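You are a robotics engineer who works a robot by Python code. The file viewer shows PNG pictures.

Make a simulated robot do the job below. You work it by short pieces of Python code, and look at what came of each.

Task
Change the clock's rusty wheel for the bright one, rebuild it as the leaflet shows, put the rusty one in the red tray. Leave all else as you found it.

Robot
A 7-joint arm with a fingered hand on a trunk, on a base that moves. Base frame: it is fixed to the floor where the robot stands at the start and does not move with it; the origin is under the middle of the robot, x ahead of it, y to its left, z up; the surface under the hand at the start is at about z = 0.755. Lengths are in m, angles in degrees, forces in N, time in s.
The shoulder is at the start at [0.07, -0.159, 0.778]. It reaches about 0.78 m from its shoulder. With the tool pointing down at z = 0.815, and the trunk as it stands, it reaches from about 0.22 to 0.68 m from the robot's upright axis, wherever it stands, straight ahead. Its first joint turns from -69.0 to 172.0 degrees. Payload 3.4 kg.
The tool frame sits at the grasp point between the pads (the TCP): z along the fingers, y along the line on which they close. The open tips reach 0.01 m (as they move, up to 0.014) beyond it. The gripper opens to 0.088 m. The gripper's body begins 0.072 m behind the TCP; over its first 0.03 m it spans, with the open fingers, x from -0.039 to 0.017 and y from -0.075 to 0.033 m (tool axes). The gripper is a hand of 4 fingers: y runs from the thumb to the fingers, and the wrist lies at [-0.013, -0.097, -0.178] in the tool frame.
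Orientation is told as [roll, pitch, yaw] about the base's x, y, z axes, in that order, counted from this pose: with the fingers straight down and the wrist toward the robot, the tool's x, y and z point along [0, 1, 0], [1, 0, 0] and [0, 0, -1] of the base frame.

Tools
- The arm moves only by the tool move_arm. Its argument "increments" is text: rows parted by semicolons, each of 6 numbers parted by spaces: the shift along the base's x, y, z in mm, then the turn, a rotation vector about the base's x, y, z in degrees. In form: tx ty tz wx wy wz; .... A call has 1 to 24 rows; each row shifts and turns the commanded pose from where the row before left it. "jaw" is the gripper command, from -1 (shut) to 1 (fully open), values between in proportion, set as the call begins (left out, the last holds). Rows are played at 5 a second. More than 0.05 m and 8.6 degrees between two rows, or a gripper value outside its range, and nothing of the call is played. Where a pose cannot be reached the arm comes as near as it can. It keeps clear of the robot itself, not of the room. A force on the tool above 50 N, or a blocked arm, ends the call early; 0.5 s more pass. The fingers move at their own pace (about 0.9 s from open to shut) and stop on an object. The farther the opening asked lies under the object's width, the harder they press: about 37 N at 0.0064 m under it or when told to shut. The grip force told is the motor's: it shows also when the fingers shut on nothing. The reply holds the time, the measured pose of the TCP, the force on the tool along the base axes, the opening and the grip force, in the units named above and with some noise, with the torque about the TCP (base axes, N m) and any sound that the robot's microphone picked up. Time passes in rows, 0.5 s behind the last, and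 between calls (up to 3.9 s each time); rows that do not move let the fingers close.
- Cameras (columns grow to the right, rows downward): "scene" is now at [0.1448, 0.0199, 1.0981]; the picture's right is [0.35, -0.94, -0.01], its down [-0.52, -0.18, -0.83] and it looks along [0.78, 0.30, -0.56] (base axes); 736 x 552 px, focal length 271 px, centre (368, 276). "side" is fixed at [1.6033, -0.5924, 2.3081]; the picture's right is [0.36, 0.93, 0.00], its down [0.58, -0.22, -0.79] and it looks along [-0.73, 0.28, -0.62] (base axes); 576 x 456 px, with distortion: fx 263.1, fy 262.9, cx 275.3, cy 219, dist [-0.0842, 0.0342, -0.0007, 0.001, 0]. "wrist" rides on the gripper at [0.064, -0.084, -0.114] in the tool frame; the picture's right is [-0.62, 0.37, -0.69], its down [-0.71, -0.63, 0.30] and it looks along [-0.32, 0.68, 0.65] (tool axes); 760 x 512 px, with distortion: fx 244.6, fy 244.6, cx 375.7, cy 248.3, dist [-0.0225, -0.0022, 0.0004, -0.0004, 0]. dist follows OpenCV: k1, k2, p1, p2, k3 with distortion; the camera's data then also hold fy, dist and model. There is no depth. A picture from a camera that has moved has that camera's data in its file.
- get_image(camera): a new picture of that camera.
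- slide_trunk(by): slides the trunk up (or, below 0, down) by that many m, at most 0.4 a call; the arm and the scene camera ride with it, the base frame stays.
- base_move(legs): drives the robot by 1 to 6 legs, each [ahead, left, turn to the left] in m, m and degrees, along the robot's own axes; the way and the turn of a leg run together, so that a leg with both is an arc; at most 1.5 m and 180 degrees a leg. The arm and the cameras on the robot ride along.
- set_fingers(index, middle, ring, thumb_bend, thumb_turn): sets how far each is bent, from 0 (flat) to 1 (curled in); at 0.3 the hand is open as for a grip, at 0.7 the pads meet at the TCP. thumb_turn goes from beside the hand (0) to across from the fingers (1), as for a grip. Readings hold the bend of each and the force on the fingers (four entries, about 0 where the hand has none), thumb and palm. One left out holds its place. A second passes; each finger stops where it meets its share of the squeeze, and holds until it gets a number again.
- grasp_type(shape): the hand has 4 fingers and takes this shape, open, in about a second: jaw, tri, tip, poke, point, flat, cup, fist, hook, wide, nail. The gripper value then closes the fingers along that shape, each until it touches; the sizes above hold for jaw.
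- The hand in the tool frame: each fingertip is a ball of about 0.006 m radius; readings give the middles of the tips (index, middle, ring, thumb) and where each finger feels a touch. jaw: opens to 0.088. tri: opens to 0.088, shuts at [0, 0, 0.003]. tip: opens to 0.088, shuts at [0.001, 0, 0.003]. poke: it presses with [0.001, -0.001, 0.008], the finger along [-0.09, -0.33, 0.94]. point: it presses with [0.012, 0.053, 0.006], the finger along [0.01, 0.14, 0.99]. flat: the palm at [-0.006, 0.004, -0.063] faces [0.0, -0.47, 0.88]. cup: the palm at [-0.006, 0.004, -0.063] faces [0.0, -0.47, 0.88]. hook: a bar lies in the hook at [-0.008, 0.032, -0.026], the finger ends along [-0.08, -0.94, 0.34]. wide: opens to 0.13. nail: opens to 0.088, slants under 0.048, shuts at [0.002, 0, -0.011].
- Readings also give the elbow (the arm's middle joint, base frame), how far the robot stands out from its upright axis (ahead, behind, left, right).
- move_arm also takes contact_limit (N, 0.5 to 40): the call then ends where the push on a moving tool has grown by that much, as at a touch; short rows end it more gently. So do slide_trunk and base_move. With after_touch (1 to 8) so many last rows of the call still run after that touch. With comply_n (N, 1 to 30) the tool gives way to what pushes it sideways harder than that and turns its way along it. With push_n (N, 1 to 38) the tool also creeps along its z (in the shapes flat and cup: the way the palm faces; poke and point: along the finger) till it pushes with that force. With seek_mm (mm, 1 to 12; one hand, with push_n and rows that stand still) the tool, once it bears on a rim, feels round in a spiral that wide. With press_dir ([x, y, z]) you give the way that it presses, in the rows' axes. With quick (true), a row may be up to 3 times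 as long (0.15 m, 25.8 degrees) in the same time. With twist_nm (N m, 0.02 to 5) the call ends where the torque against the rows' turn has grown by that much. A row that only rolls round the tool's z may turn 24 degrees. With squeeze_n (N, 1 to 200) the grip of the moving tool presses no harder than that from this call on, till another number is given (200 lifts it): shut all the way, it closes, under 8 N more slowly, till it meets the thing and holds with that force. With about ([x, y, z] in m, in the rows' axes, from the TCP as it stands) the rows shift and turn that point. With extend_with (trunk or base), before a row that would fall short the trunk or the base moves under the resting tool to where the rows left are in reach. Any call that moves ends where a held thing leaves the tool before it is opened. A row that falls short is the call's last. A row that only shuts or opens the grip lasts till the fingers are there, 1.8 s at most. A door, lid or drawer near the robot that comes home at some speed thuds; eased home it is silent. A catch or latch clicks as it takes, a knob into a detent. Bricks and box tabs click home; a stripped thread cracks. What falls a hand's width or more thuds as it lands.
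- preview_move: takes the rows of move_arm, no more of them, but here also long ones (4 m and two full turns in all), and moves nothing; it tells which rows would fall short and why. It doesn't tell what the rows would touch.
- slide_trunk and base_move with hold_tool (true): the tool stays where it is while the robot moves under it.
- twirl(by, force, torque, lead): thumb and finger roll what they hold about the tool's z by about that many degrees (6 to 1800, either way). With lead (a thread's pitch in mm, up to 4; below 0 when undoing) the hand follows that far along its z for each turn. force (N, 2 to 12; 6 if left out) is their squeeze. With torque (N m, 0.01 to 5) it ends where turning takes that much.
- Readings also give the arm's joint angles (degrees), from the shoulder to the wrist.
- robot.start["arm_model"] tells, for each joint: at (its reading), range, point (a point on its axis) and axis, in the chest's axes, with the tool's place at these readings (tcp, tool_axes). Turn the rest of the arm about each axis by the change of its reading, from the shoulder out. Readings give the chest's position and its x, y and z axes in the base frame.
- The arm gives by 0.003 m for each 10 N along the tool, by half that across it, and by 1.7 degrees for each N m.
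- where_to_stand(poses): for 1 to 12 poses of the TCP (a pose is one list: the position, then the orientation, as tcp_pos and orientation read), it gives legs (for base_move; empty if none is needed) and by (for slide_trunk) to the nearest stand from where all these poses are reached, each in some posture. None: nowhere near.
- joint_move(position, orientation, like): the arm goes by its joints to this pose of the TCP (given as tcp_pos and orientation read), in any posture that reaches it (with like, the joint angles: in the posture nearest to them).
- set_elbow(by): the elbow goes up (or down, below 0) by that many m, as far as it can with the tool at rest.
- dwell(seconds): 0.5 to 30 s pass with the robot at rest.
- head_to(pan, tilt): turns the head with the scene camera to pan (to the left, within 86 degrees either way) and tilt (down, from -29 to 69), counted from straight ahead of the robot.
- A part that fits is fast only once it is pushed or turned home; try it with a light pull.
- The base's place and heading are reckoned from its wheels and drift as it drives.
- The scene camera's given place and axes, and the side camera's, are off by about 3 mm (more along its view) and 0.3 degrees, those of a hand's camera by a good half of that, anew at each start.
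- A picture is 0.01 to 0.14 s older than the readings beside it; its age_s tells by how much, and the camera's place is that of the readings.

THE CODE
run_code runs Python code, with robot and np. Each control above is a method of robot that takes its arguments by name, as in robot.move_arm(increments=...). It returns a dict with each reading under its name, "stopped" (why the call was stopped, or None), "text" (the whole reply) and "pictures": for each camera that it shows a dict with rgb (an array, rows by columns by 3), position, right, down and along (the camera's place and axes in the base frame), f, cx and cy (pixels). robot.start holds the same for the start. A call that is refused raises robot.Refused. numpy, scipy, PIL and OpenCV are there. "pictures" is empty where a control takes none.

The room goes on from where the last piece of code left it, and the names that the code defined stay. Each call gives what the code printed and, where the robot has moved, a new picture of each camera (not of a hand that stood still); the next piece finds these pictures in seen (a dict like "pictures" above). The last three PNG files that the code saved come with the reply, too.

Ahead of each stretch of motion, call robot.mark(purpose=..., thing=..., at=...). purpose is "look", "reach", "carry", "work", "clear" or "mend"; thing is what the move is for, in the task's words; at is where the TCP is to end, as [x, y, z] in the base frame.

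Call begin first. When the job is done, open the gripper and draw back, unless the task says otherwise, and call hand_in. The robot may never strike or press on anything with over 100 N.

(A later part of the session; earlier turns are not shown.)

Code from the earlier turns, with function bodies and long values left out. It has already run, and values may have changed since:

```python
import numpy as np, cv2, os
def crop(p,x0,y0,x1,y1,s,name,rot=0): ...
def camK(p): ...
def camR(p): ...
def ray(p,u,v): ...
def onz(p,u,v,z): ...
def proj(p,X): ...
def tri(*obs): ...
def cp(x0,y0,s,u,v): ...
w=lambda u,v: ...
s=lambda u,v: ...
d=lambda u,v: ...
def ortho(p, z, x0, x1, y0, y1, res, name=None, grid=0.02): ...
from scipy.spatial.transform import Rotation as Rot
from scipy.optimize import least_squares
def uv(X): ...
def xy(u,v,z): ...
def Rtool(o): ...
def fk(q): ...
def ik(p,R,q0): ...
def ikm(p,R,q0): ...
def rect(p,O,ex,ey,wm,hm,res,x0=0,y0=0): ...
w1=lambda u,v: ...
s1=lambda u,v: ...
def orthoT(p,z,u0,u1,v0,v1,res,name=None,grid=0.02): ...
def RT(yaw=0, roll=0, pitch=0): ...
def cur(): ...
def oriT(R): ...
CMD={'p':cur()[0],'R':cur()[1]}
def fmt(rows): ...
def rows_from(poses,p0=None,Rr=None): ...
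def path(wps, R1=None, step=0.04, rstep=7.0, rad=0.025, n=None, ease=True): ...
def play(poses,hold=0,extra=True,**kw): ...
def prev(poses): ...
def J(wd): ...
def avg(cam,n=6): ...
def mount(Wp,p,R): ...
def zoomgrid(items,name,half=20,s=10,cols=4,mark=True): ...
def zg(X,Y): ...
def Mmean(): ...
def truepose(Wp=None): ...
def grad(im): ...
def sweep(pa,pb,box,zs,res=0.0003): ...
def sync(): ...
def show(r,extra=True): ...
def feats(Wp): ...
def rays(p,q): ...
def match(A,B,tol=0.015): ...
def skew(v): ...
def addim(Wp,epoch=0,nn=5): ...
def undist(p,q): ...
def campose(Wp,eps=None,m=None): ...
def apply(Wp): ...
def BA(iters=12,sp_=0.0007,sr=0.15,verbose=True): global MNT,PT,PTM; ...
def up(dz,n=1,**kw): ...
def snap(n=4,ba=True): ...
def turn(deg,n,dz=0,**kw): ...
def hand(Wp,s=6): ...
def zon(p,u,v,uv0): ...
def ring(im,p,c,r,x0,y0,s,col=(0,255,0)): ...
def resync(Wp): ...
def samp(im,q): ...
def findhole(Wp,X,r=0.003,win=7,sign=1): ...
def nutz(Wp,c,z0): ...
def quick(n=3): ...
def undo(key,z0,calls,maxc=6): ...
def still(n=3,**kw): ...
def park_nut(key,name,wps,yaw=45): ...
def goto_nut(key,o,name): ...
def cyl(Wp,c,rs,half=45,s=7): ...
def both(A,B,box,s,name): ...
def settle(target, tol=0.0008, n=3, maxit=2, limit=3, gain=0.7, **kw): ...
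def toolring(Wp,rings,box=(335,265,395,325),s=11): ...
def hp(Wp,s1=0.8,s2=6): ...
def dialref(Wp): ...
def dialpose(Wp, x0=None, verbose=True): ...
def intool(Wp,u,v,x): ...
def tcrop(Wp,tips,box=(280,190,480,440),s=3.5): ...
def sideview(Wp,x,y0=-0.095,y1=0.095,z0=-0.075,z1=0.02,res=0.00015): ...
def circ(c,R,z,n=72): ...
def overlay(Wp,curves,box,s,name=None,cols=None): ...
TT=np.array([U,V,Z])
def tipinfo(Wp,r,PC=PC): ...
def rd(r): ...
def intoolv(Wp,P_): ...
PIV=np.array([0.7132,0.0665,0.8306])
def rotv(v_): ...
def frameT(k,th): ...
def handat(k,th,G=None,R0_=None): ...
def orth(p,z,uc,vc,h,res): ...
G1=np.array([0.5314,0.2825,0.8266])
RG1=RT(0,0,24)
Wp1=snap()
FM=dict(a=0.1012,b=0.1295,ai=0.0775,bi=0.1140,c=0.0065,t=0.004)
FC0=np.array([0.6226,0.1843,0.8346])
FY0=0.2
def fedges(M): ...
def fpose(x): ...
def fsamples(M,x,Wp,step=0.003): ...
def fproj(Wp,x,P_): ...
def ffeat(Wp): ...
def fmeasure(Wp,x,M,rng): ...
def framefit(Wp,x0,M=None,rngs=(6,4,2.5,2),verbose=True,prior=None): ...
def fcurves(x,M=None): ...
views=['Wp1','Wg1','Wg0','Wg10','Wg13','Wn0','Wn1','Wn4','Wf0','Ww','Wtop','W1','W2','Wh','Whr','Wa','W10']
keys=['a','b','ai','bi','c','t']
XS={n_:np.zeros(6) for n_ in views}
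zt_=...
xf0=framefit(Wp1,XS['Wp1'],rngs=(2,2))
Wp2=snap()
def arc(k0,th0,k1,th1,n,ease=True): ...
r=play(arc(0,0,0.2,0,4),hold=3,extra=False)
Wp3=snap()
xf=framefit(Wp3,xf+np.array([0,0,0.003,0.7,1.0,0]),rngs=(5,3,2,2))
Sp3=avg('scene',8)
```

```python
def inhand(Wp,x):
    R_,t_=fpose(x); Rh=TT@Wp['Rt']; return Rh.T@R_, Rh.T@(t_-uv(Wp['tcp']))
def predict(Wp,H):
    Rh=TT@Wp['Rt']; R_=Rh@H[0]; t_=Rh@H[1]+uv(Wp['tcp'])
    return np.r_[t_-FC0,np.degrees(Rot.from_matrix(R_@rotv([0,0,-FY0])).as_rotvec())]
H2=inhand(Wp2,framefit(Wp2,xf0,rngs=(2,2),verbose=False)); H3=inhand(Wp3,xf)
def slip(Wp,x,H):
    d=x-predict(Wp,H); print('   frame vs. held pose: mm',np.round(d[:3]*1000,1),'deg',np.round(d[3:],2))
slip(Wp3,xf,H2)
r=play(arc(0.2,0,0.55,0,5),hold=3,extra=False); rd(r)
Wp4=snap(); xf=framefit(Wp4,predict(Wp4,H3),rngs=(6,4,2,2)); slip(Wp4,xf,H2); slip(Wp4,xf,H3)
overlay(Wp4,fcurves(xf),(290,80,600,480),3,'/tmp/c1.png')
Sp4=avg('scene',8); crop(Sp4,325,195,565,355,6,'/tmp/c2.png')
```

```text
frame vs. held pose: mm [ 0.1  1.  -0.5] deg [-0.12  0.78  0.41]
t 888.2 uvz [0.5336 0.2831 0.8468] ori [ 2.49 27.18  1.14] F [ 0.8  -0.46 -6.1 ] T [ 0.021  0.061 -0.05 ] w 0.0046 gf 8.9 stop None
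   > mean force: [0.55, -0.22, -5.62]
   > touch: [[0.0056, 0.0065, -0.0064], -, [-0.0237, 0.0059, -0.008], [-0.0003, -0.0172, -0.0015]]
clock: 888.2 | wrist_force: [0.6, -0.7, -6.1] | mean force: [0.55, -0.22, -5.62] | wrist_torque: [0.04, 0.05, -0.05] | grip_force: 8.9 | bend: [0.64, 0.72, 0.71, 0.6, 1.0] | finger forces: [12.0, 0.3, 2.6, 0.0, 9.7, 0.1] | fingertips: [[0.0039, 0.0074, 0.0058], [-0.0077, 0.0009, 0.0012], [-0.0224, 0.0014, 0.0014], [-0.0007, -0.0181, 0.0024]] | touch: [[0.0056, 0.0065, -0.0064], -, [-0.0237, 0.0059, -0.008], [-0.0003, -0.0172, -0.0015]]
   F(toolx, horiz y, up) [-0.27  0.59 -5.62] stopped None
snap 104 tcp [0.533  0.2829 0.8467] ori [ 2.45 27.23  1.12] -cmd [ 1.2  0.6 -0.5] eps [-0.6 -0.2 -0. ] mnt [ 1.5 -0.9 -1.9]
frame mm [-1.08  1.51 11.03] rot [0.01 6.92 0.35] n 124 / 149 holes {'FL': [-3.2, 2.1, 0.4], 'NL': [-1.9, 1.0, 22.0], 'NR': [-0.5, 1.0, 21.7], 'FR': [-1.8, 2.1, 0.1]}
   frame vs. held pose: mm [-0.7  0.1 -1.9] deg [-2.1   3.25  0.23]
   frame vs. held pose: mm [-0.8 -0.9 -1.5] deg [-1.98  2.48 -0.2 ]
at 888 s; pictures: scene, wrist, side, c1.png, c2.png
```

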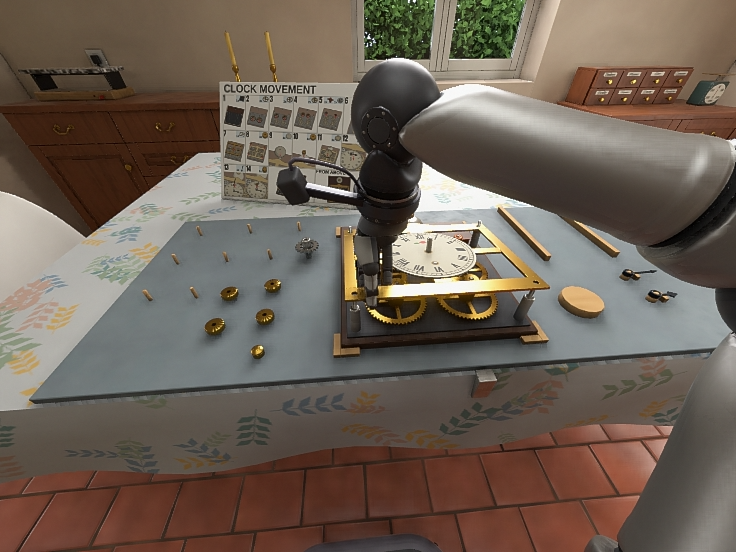

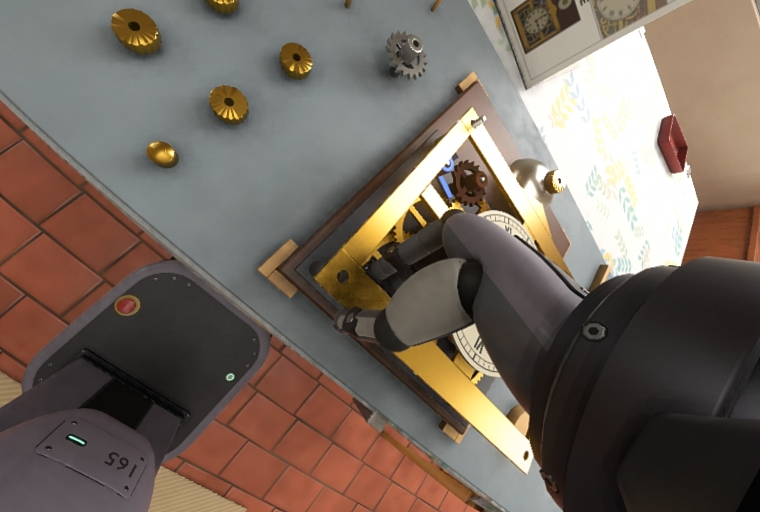

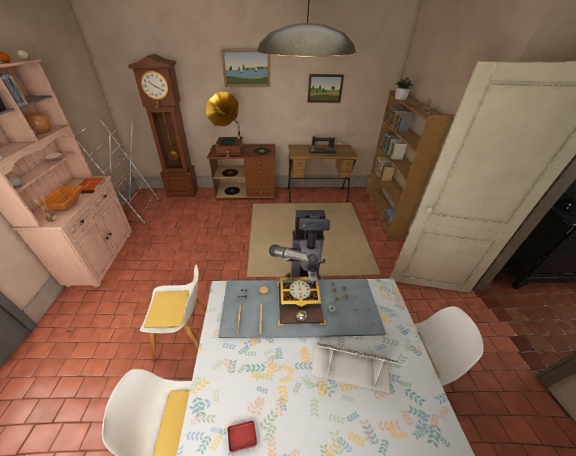

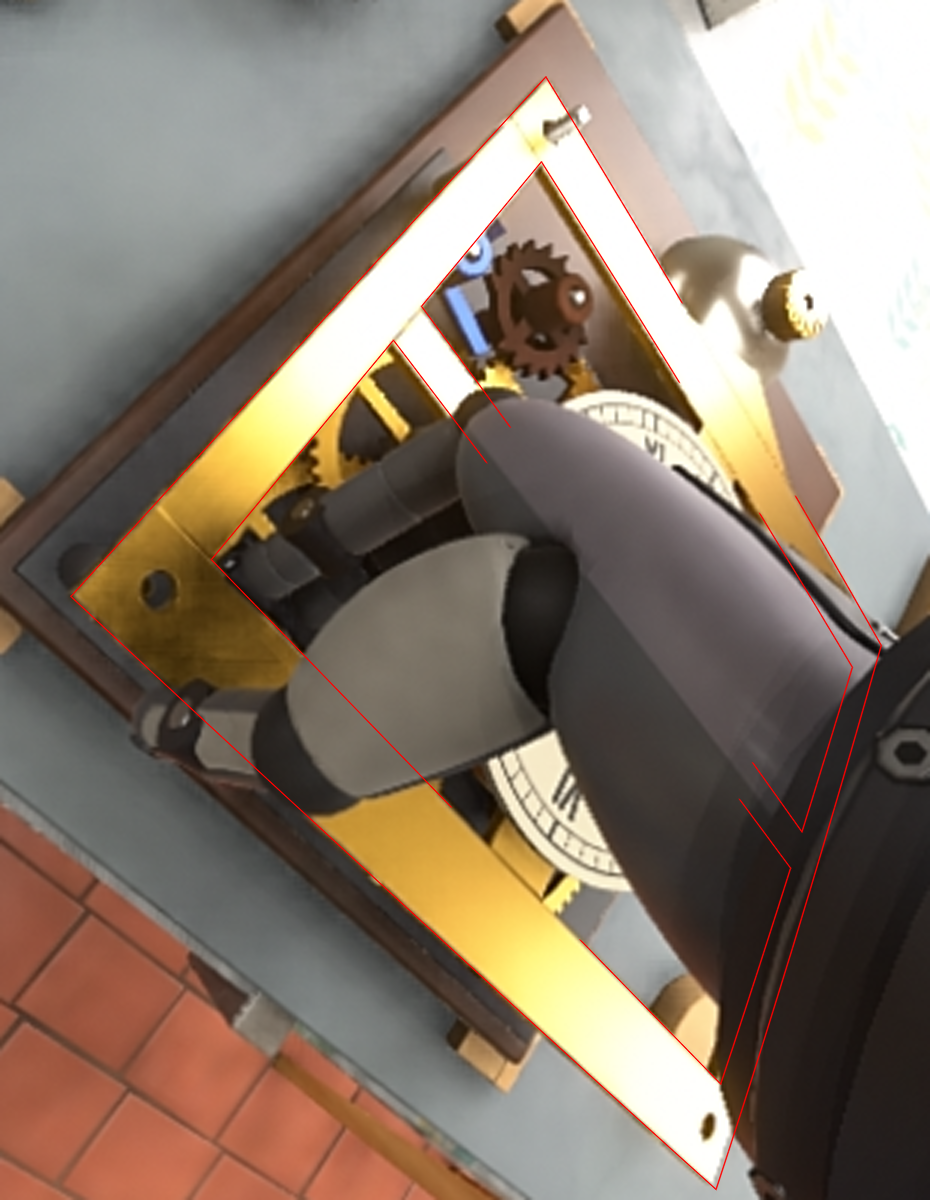

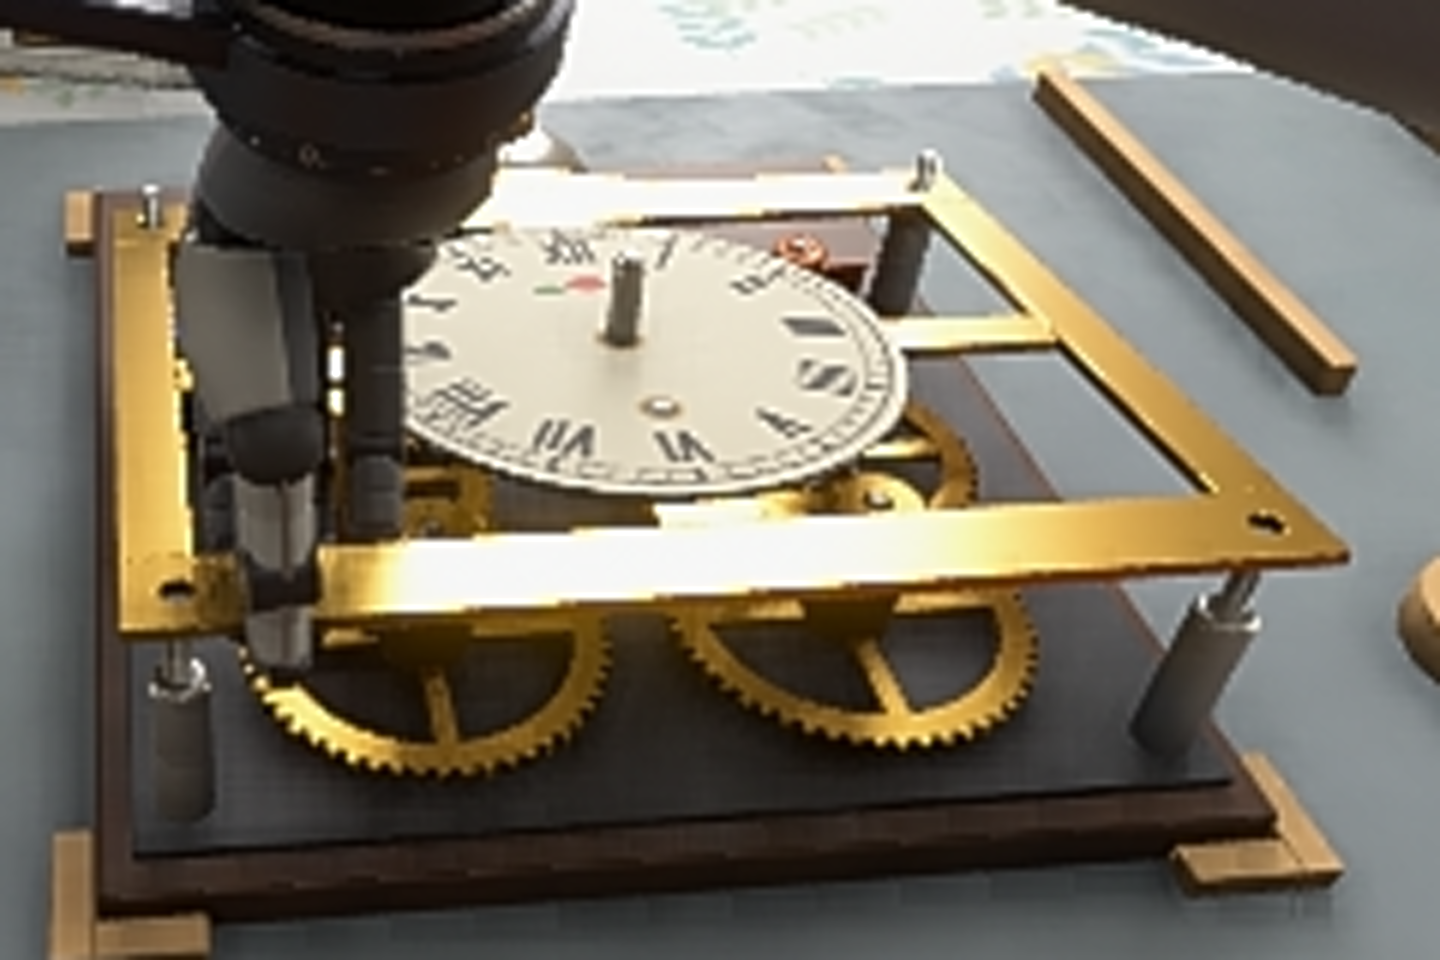

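```python
def about(pt_,rv,n,start=None,shift=(0,0,0)):
    """rotate the commanded pose about table point pt_ by table-frame rotation vector rv (deg)"""
    p0_,R0_=(CMD['p'],CMD['R']) if start is None else start
    c=xy(*pt_); out=[]
    s=np.arange(1,n+1)/n; s=0.5*s+0.5*(1-np.cos(np.pi*s))/2
    for a in s:
        Q=rotv(TT.T@np.array(rv,float)*a); out.append((c+Q@(p0_-c)+TT.T@np.array(shift,float)*a,Q@R0_))
    return out
Ic=uv(CMD['p']+CMD['R']@np.array([0.005,0.007,-0.007])); print(Ic)
ps=about(Ic,(10,5,0),7); prev(ps)
r=play(ps,hold=3,extra=False); rd(r)
Wp5=snap(); xf=framefit(Wp5,xf,rngs=(8,5,3,2,2)); slip(Wp5,xf,H2)
overlay(Wp5,fcurves(xf),(290,60,620,480),3,'/tmp/c1.png')
Sp5=avg('scene',8); crop(Sp5,325,195,565,355,6,'/tmp/c2.png')
```

```text
[0.5412 0.2871 0.8504]
every row is in reach
fingertips at the last pose, as now bent (base frame): [[0.602, 0.09, 0.839], [0.594, 0.078, 0.842], [0.59, 0.065, 0.84], [0.579, 0.09, 0.854]]
t 890.3 uvz [0.5318 0.2835 0.846 ] ori [14.71 31.47  7.  ] F [-1.69  1.73 -4.4 ] T [-0.073 -0.005 -0.11 ] w 0.0058 gf 9.2 stop None
   > mean force: [-1.12, 1.49, -4.88]
   > touch: [[0.0062, 0.0084, -0.0069], -, -, [-0.0004, -0.0145, -0.0018]]
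clock: 890.3 | wrist_force: [-1.0, 2.2, -4.4] | mean force: [-1.12, 1.49, -4.88] | wrist_torque: [-0.07, 0.02, -0.11] | grip_force: 9.2 | bend: [0.65, 0.72, 0.72, 0.6, 1.0] | finger forces: [10.5, 0.0, 0.0, 0.0, 9.8, 0.0] | fingertips: [[0.0042, 0.0081, 0.0047], [-0.0077, 0.0009, 0.0012], [-0.0225, -0.0012, -0.0008], [0.0004, -0.0179, 0.0025]] | touch: [[0.0062, 0.0084, -0.0069], -, -, [-0.0004, -0.0145, -0.0018]]
   F(toolx, horiz y, up) [-0.08 -1.53 -4.88] stopped None
snap 105 tcp [0.5316 0.2831 0.847 ] ori [14.61 31.5   6.96] -cmd [ 0.1  0.4 -0.2] eps [-0.2 -0.3  1. ] mnt [ 1.6 -0.9 -1.8]
frame mm [-0.41  1.01 10.63] rot [-0.15  6.81  0.13] n 221 / 229 holes {'FL': [-2.1, 1.2, -0.2], 'NL': [-0.8, 0.9, 21.1], 'NR': [-0.3, 0.9, 21.5], 'FR': [-1.5, 1.2, 0.2]}
   frame vs. held pose: mm [ 2.6 -2.5 22.4] deg [-12.53  -1.82  -0.1 ]
at 890 s; pictures: scene, wrist, side, c1.png, c2.png
```

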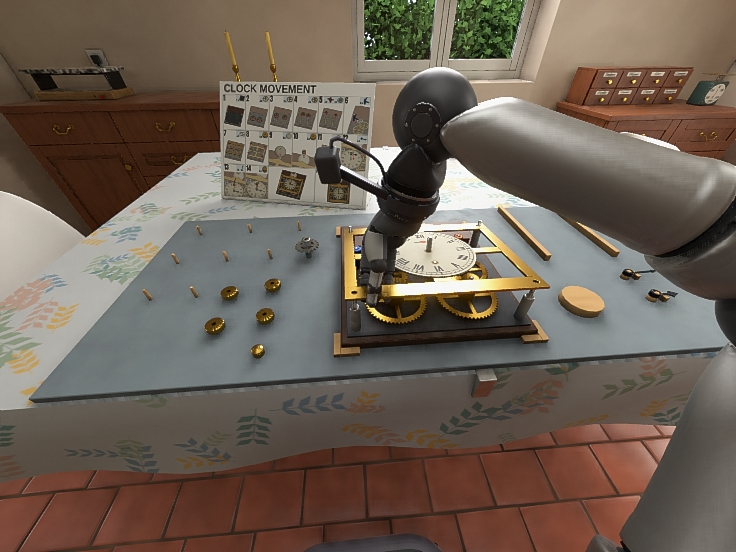

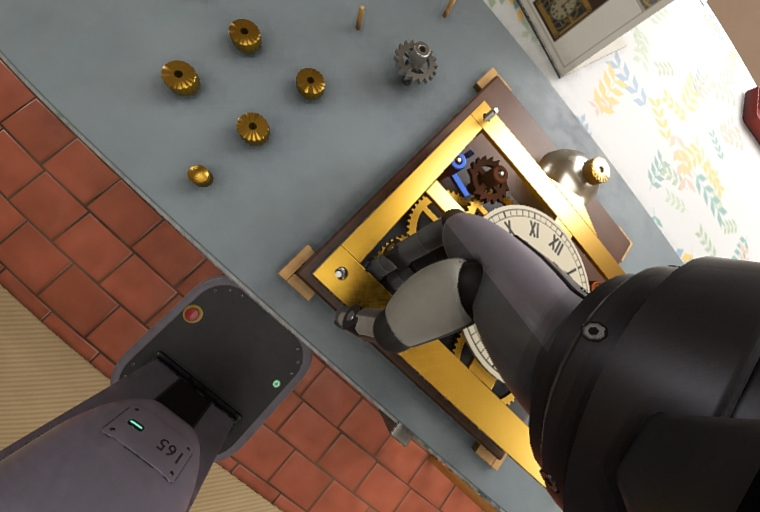

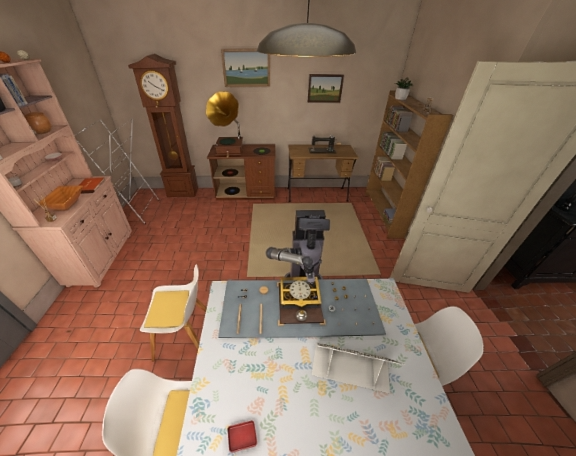

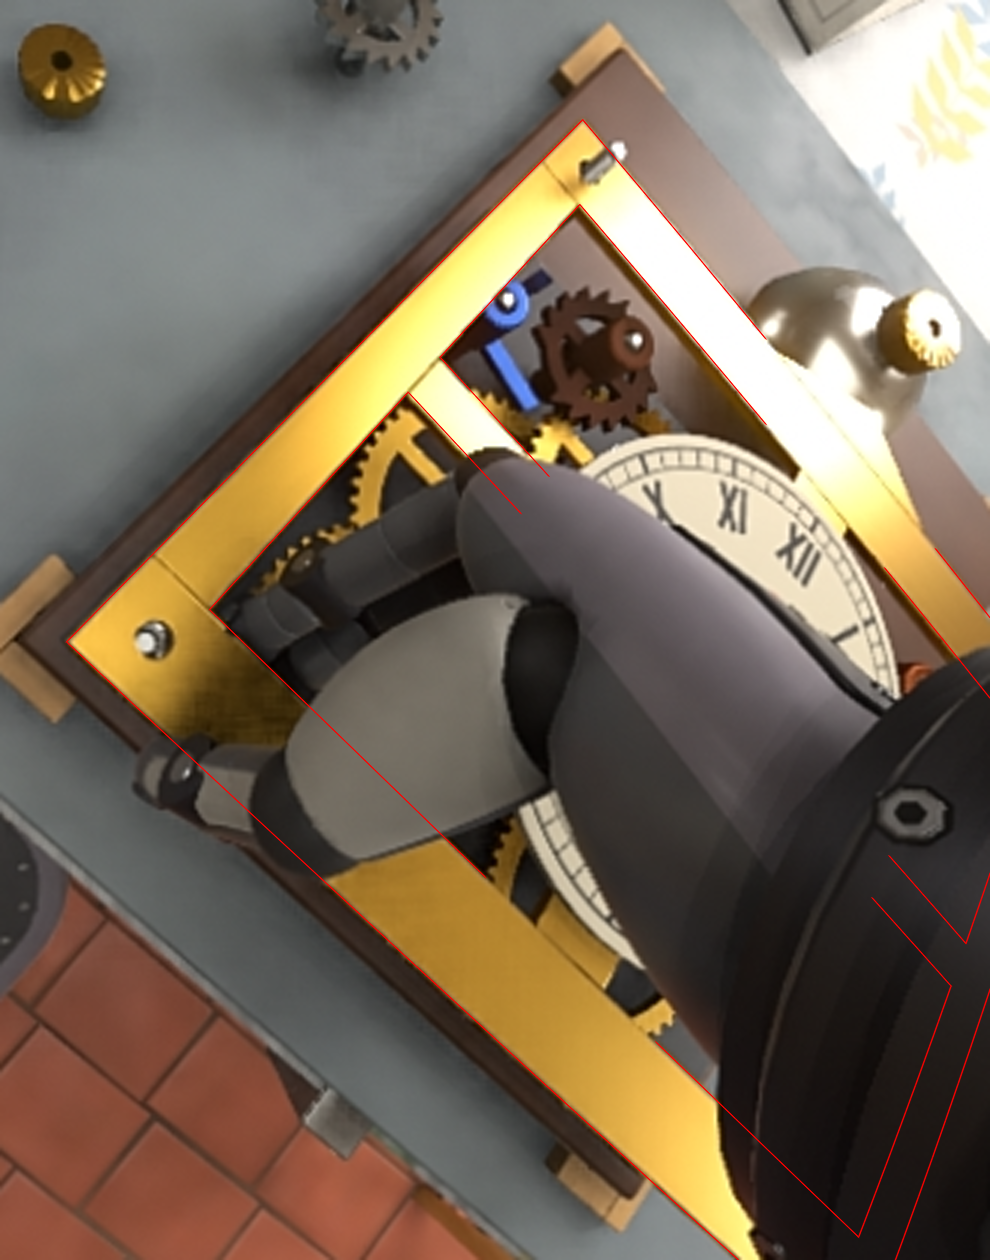

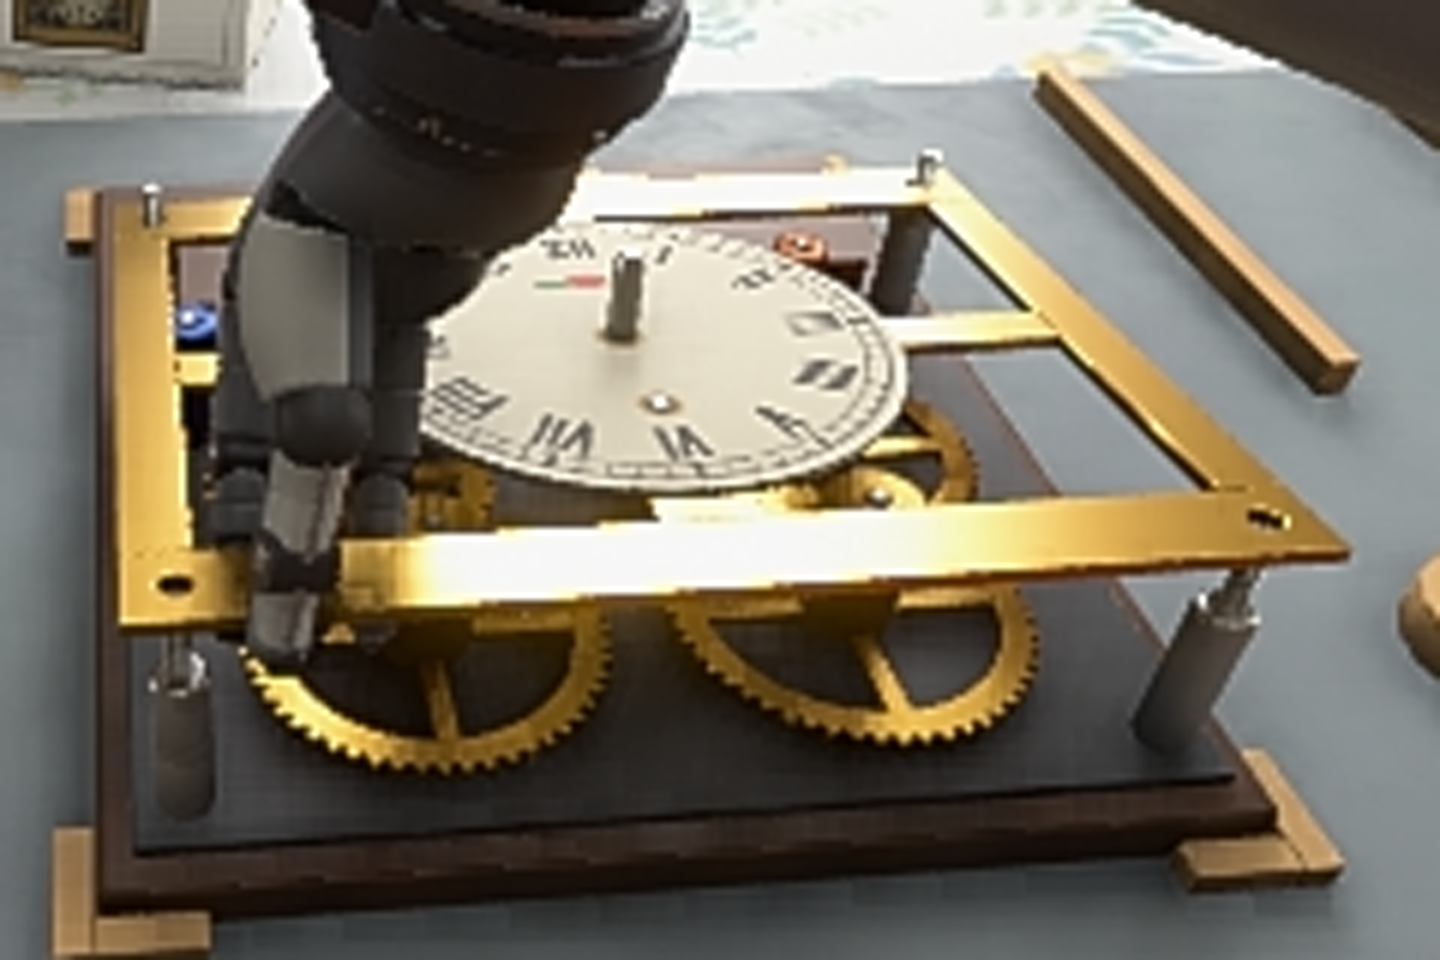

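```python
def FT(r):
    F=np.array(r.get('mean force',r['wrist_force'])); T_=np.array(r['wrist_torque'])
    print('   F uvz',np.round(TT@F,2),'T uvz',np.round(TT@T_,3),'ff',r['finger forces'],'tips',[r['fingertips'][0],r['fingertips'][3]],'touch',r['touch'],r['stopped'])
H5=inhand(Wp5,xf)
r=play(about(Ic,(0,0,0),1,shift=(-0.0009,0.0005,0)),hold=3,extra=False,squeeze_n=13,jaw=-1.0); FT(r)
ps=about((0.7132,0.0605,0.8306),(2.5,0,0),5); prev(ps)
r=play(ps,hold=3,extra=False); FT(r)
Wp6=snap(); xf=framefit(Wp6,predict(Wp6,H5),rngs=(10,7,5,3,2,2)); slip(Wp6,xf,H5)
overlay(Wp6,fcurves(xf),(290,60,620,480),3,'/tmp/c1.png')
Sp6=avg('scene',8); crop(Sp6,325,195,565,355,6,'/tmp/c2.png')
```

```text
t 891.2 uvz [0.5312 0.2838 0.846 ] ori [14.74 31.53  6.97] F [-0.65  0.62 -6.  ] T [-0.049  0.046 -0.08 ] w 0.0056 gf 12.9 stop None
   > mean force: [-0.55, 0.34, -5.29]
   > touch: [[0.0056, 0.0094, -0.008], -, -, [0.0, -0.0142, -0.0017]]
   F uvz [-0.63  0.13 -5.29] T uvz [-0.049  0.046 -0.08 ] ff [13.7, 0.0, 0.1, 0.0, 12.0, 0.1] tips [[0.0044, 0.0069, 0.004], [0.0001, -0.0174, 0.0016]] touch [[0.0056, 0.0094, -0.008], None, None, [0.0, -0.0142, -0.0017]] None
every row is in reach
fingertips at the last pose, as now bent (base frame): [[0.601, 0.091, 0.85], [0.593, 0.078, 0.852], [0.587, 0.065, 0.851], [0.581, 0.089, 0.863]]
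t 892.9 uvz [0.5303 0.2831 0.8561] ori [17.31 31.41  8.35] F [-0.7   1.66 -5.1 ] T [-0.023  0.034 -0.09 ] w 0.0051 gf 12.8 stop None
   > mean force: [-0.02, 1.96, -5.48]
   > touch: [[0.0064, 0.0103, -0.0087], -, -, [0.0002, -0.014, -0.002]]
   F uvz [-0.68  1.84 -5.48] T uvz [-0.023  0.034 -0.09 ] ff [12.9, 0.0, 0.3, 0.0, 12.5, 0.0] tips [[0.005, 0.0075, 0.0038], [0.0001, -0.0174, 0.0016]] touch [[0.0064, 0.0103, -0.0087], None, None, [0.0002, -0.014, -0.002]] None
snap 106 tcp [0.5303 0.2821 0.8558] ori [17.24 31.47  8.31] -cmd [-0.3 -0.2 -1.1] eps [-0.  -0.9 -0.3] mnt [ 1.6 -0.9 -1.9]
frame mm [-0.61  0.23 15.24] rot [1.73 7.39 0.35] n 222 / 228 holes {'FL': [-2.6, 1.1, 7.5], 'NL': [-1.1, -0.4, 30.5], 'NR': [-0.2, -0.3, 23.1], 'FR': [-1.7, 1.2, 0.1]}
   frame vs. held pose: mm [1.2 0.1 0. ] deg [-0.35  0.31  0.11]
at 893 s; pictures: scene, wrist, side, c1.png, c2.png
```

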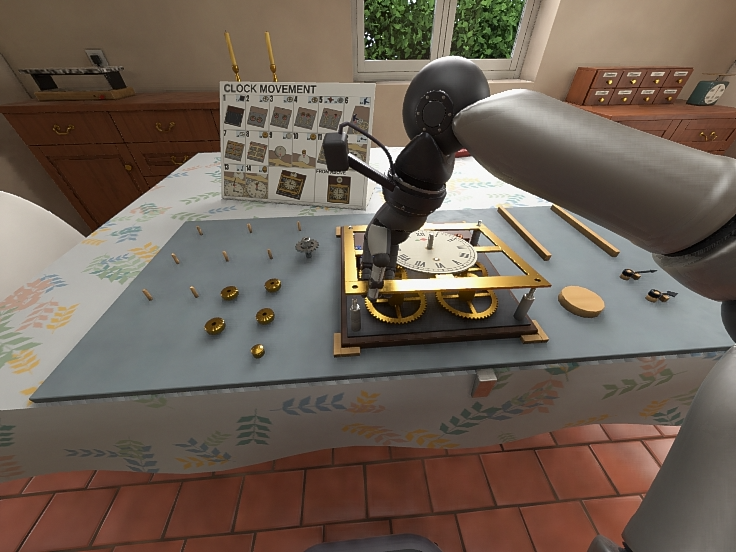

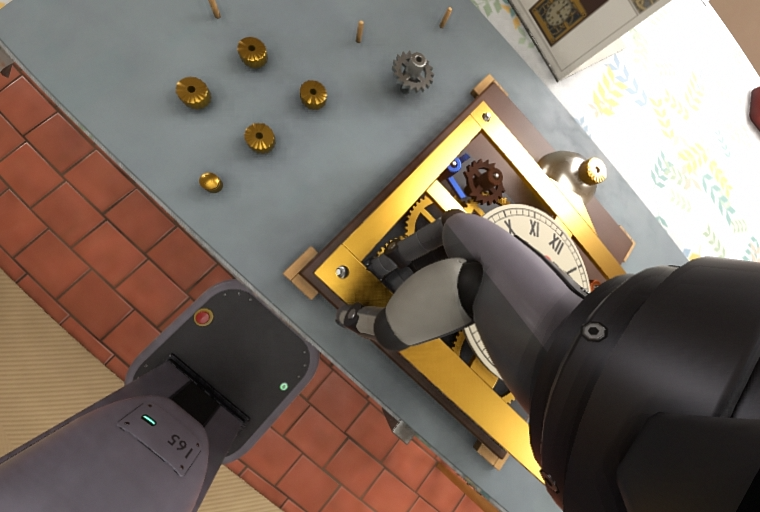

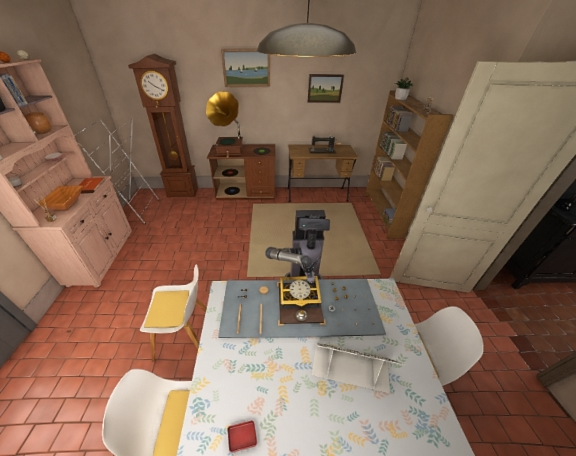

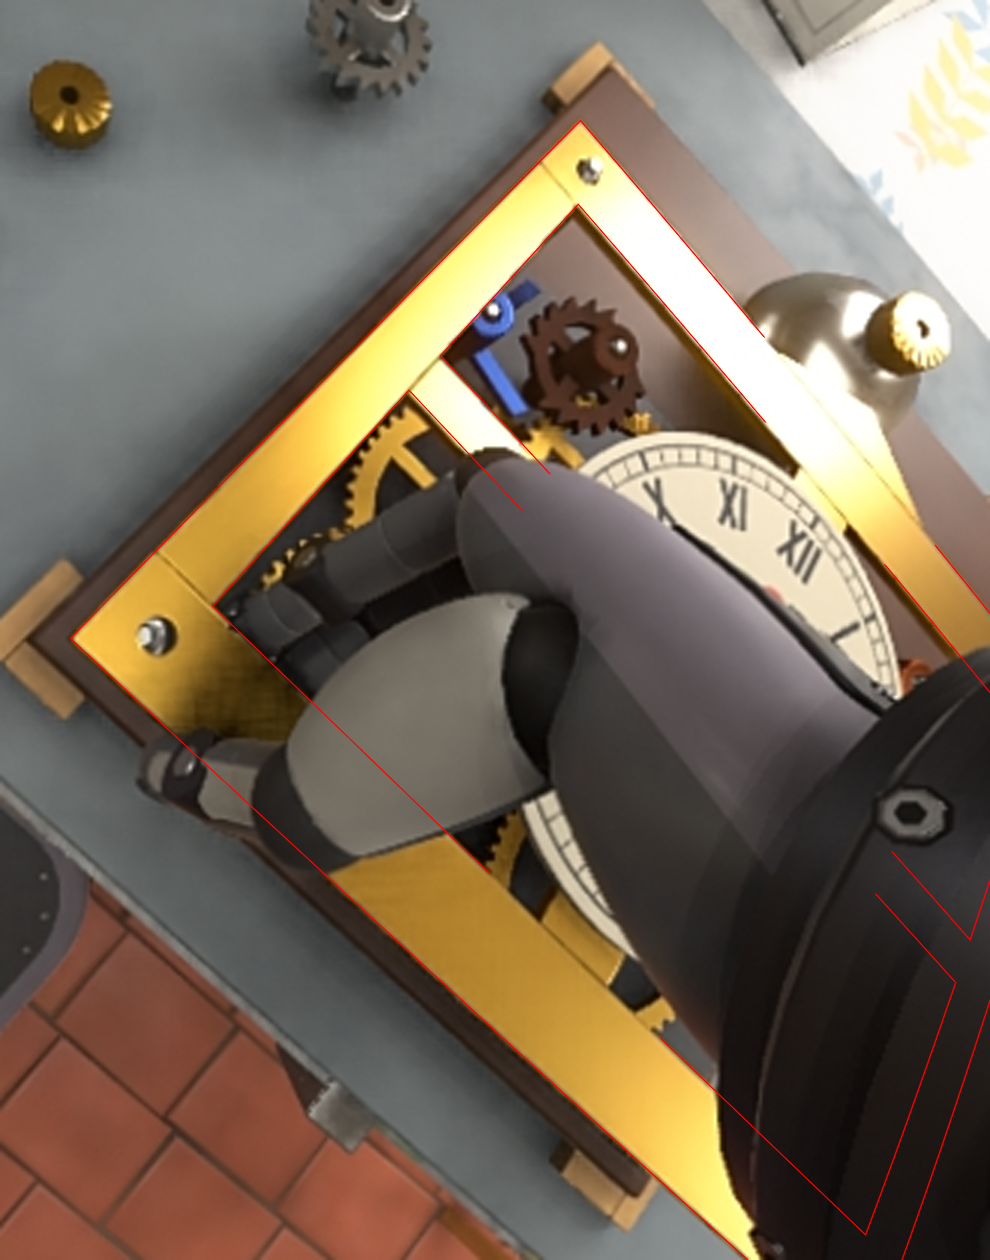

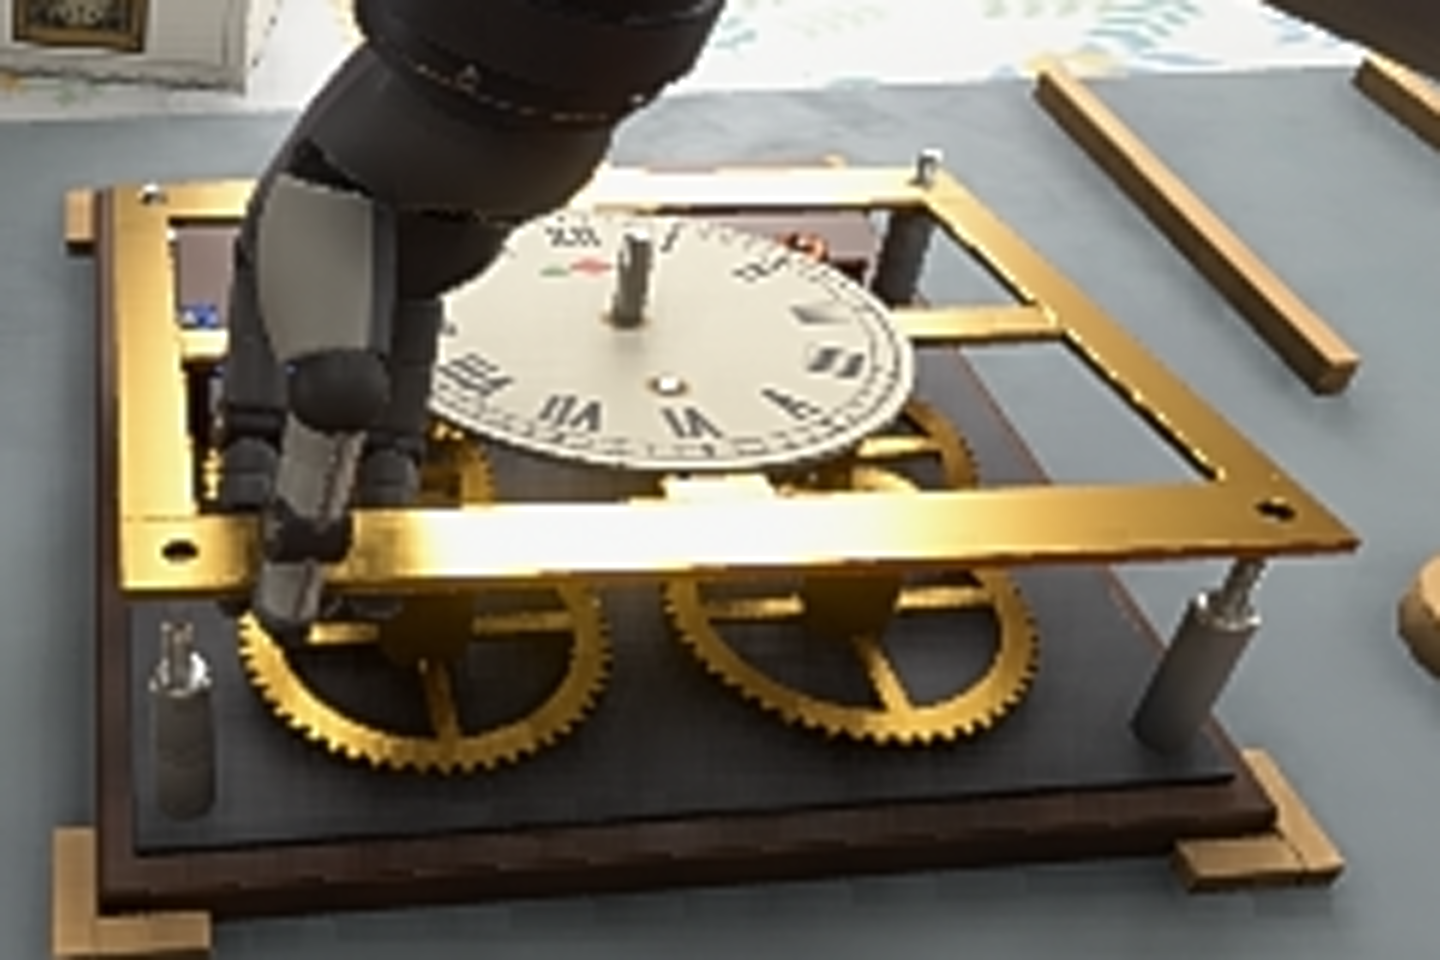

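```python
H6=inhand(Wp6,xf)
ps=about((0.7132,0.0605,0.8306),(3.5,0,0),6,shift=(-0.0002,0.001,0)); prev(ps)
r=play(ps,hold=2,extra=False); FT(r)
Wp7=snap(); xf=framefit(Wp7,predict(Wp7,H6),rngs=(10,7,5,3,2,2)); slip(Wp7,xf,H6)
overlay(Wp7,fcurves(xf),(290,60,620,480),3,'/tmp/c1.png')
Sp7=avg('scene',8); crop(Sp7,325,195,565,355,6,'/tmp/c2.png')
ps=about(tuple(PIV),(0,0,25),14); prev(ps)
```

```text
every row is in reach
fingertips at the last pose, as now bent (base frame): [[0.602, 0.09, 0.864], [0.593, 0.077, 0.865], [0.587, 0.064, 0.864], [0.58, 0.088, 0.877]]
t 894.6 uvz [0.5316 0.2808 0.8695] ori [21.77 30.33 10.63] F [-0.53 -0.3  -5.2 ] T [-0.051  0.024 -0.08 ] w 0.005 gf 13.1 stop None
   > mean force: [-0.33, -0.44, -5.27]
   > touch: [[0.0067, 0.0103, -0.0079], -, -, [-0.001, -0.0141, -0.0021]]
   F uvz [-0.16 -0.53 -5.27] T uvz [-0.051  0.024 -0.08 ] ff [14.3, 0.0, 0.2, 0.0, 11.9, 0.1] tips [[0.005, 0.0075, 0.0038], [0.0001, -0.0174, 0.0016]] touch [[0.0067, 0.0103, -0.0079], None, None, [-0.001, -0.0141, -0.0021]] None
snap 107 tcp [0.5301 0.2805 0.8692] ori [21.68 30.48 10.53] -cmd [-0.3 -0.8 -1.2] eps [-1.5 -0.3 -0.3] mnt [ 1.5 -0.9 -1.8]
frame mm [-0.7  -1.25 22.71] rot [4.63 8.28 0.77] n 208 / 221 holes {'FL': [-3.4, 0.4, 19.7], 'NL': [-1.5, -3.0, 45.3], 'NR': [0.3, -2.2, 25.9], 'FR': [-1.6, 1.2, 0.2]}
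   frame vs. held pose: mm [ 0.1 -0.3  0.2] deg [-1.02  1.25  0.24]
every row is in reach
fingertips at the last pose, as now bent (base frame): [[0.497, 0.026, 0.864], [0.494, 0.01, 0.865], [0.494, -0.004, 0.864], [0.478, 0.015, 0.877]]
at 895 s; pictures: scene, wrist, side, c1.png, c2.png
```

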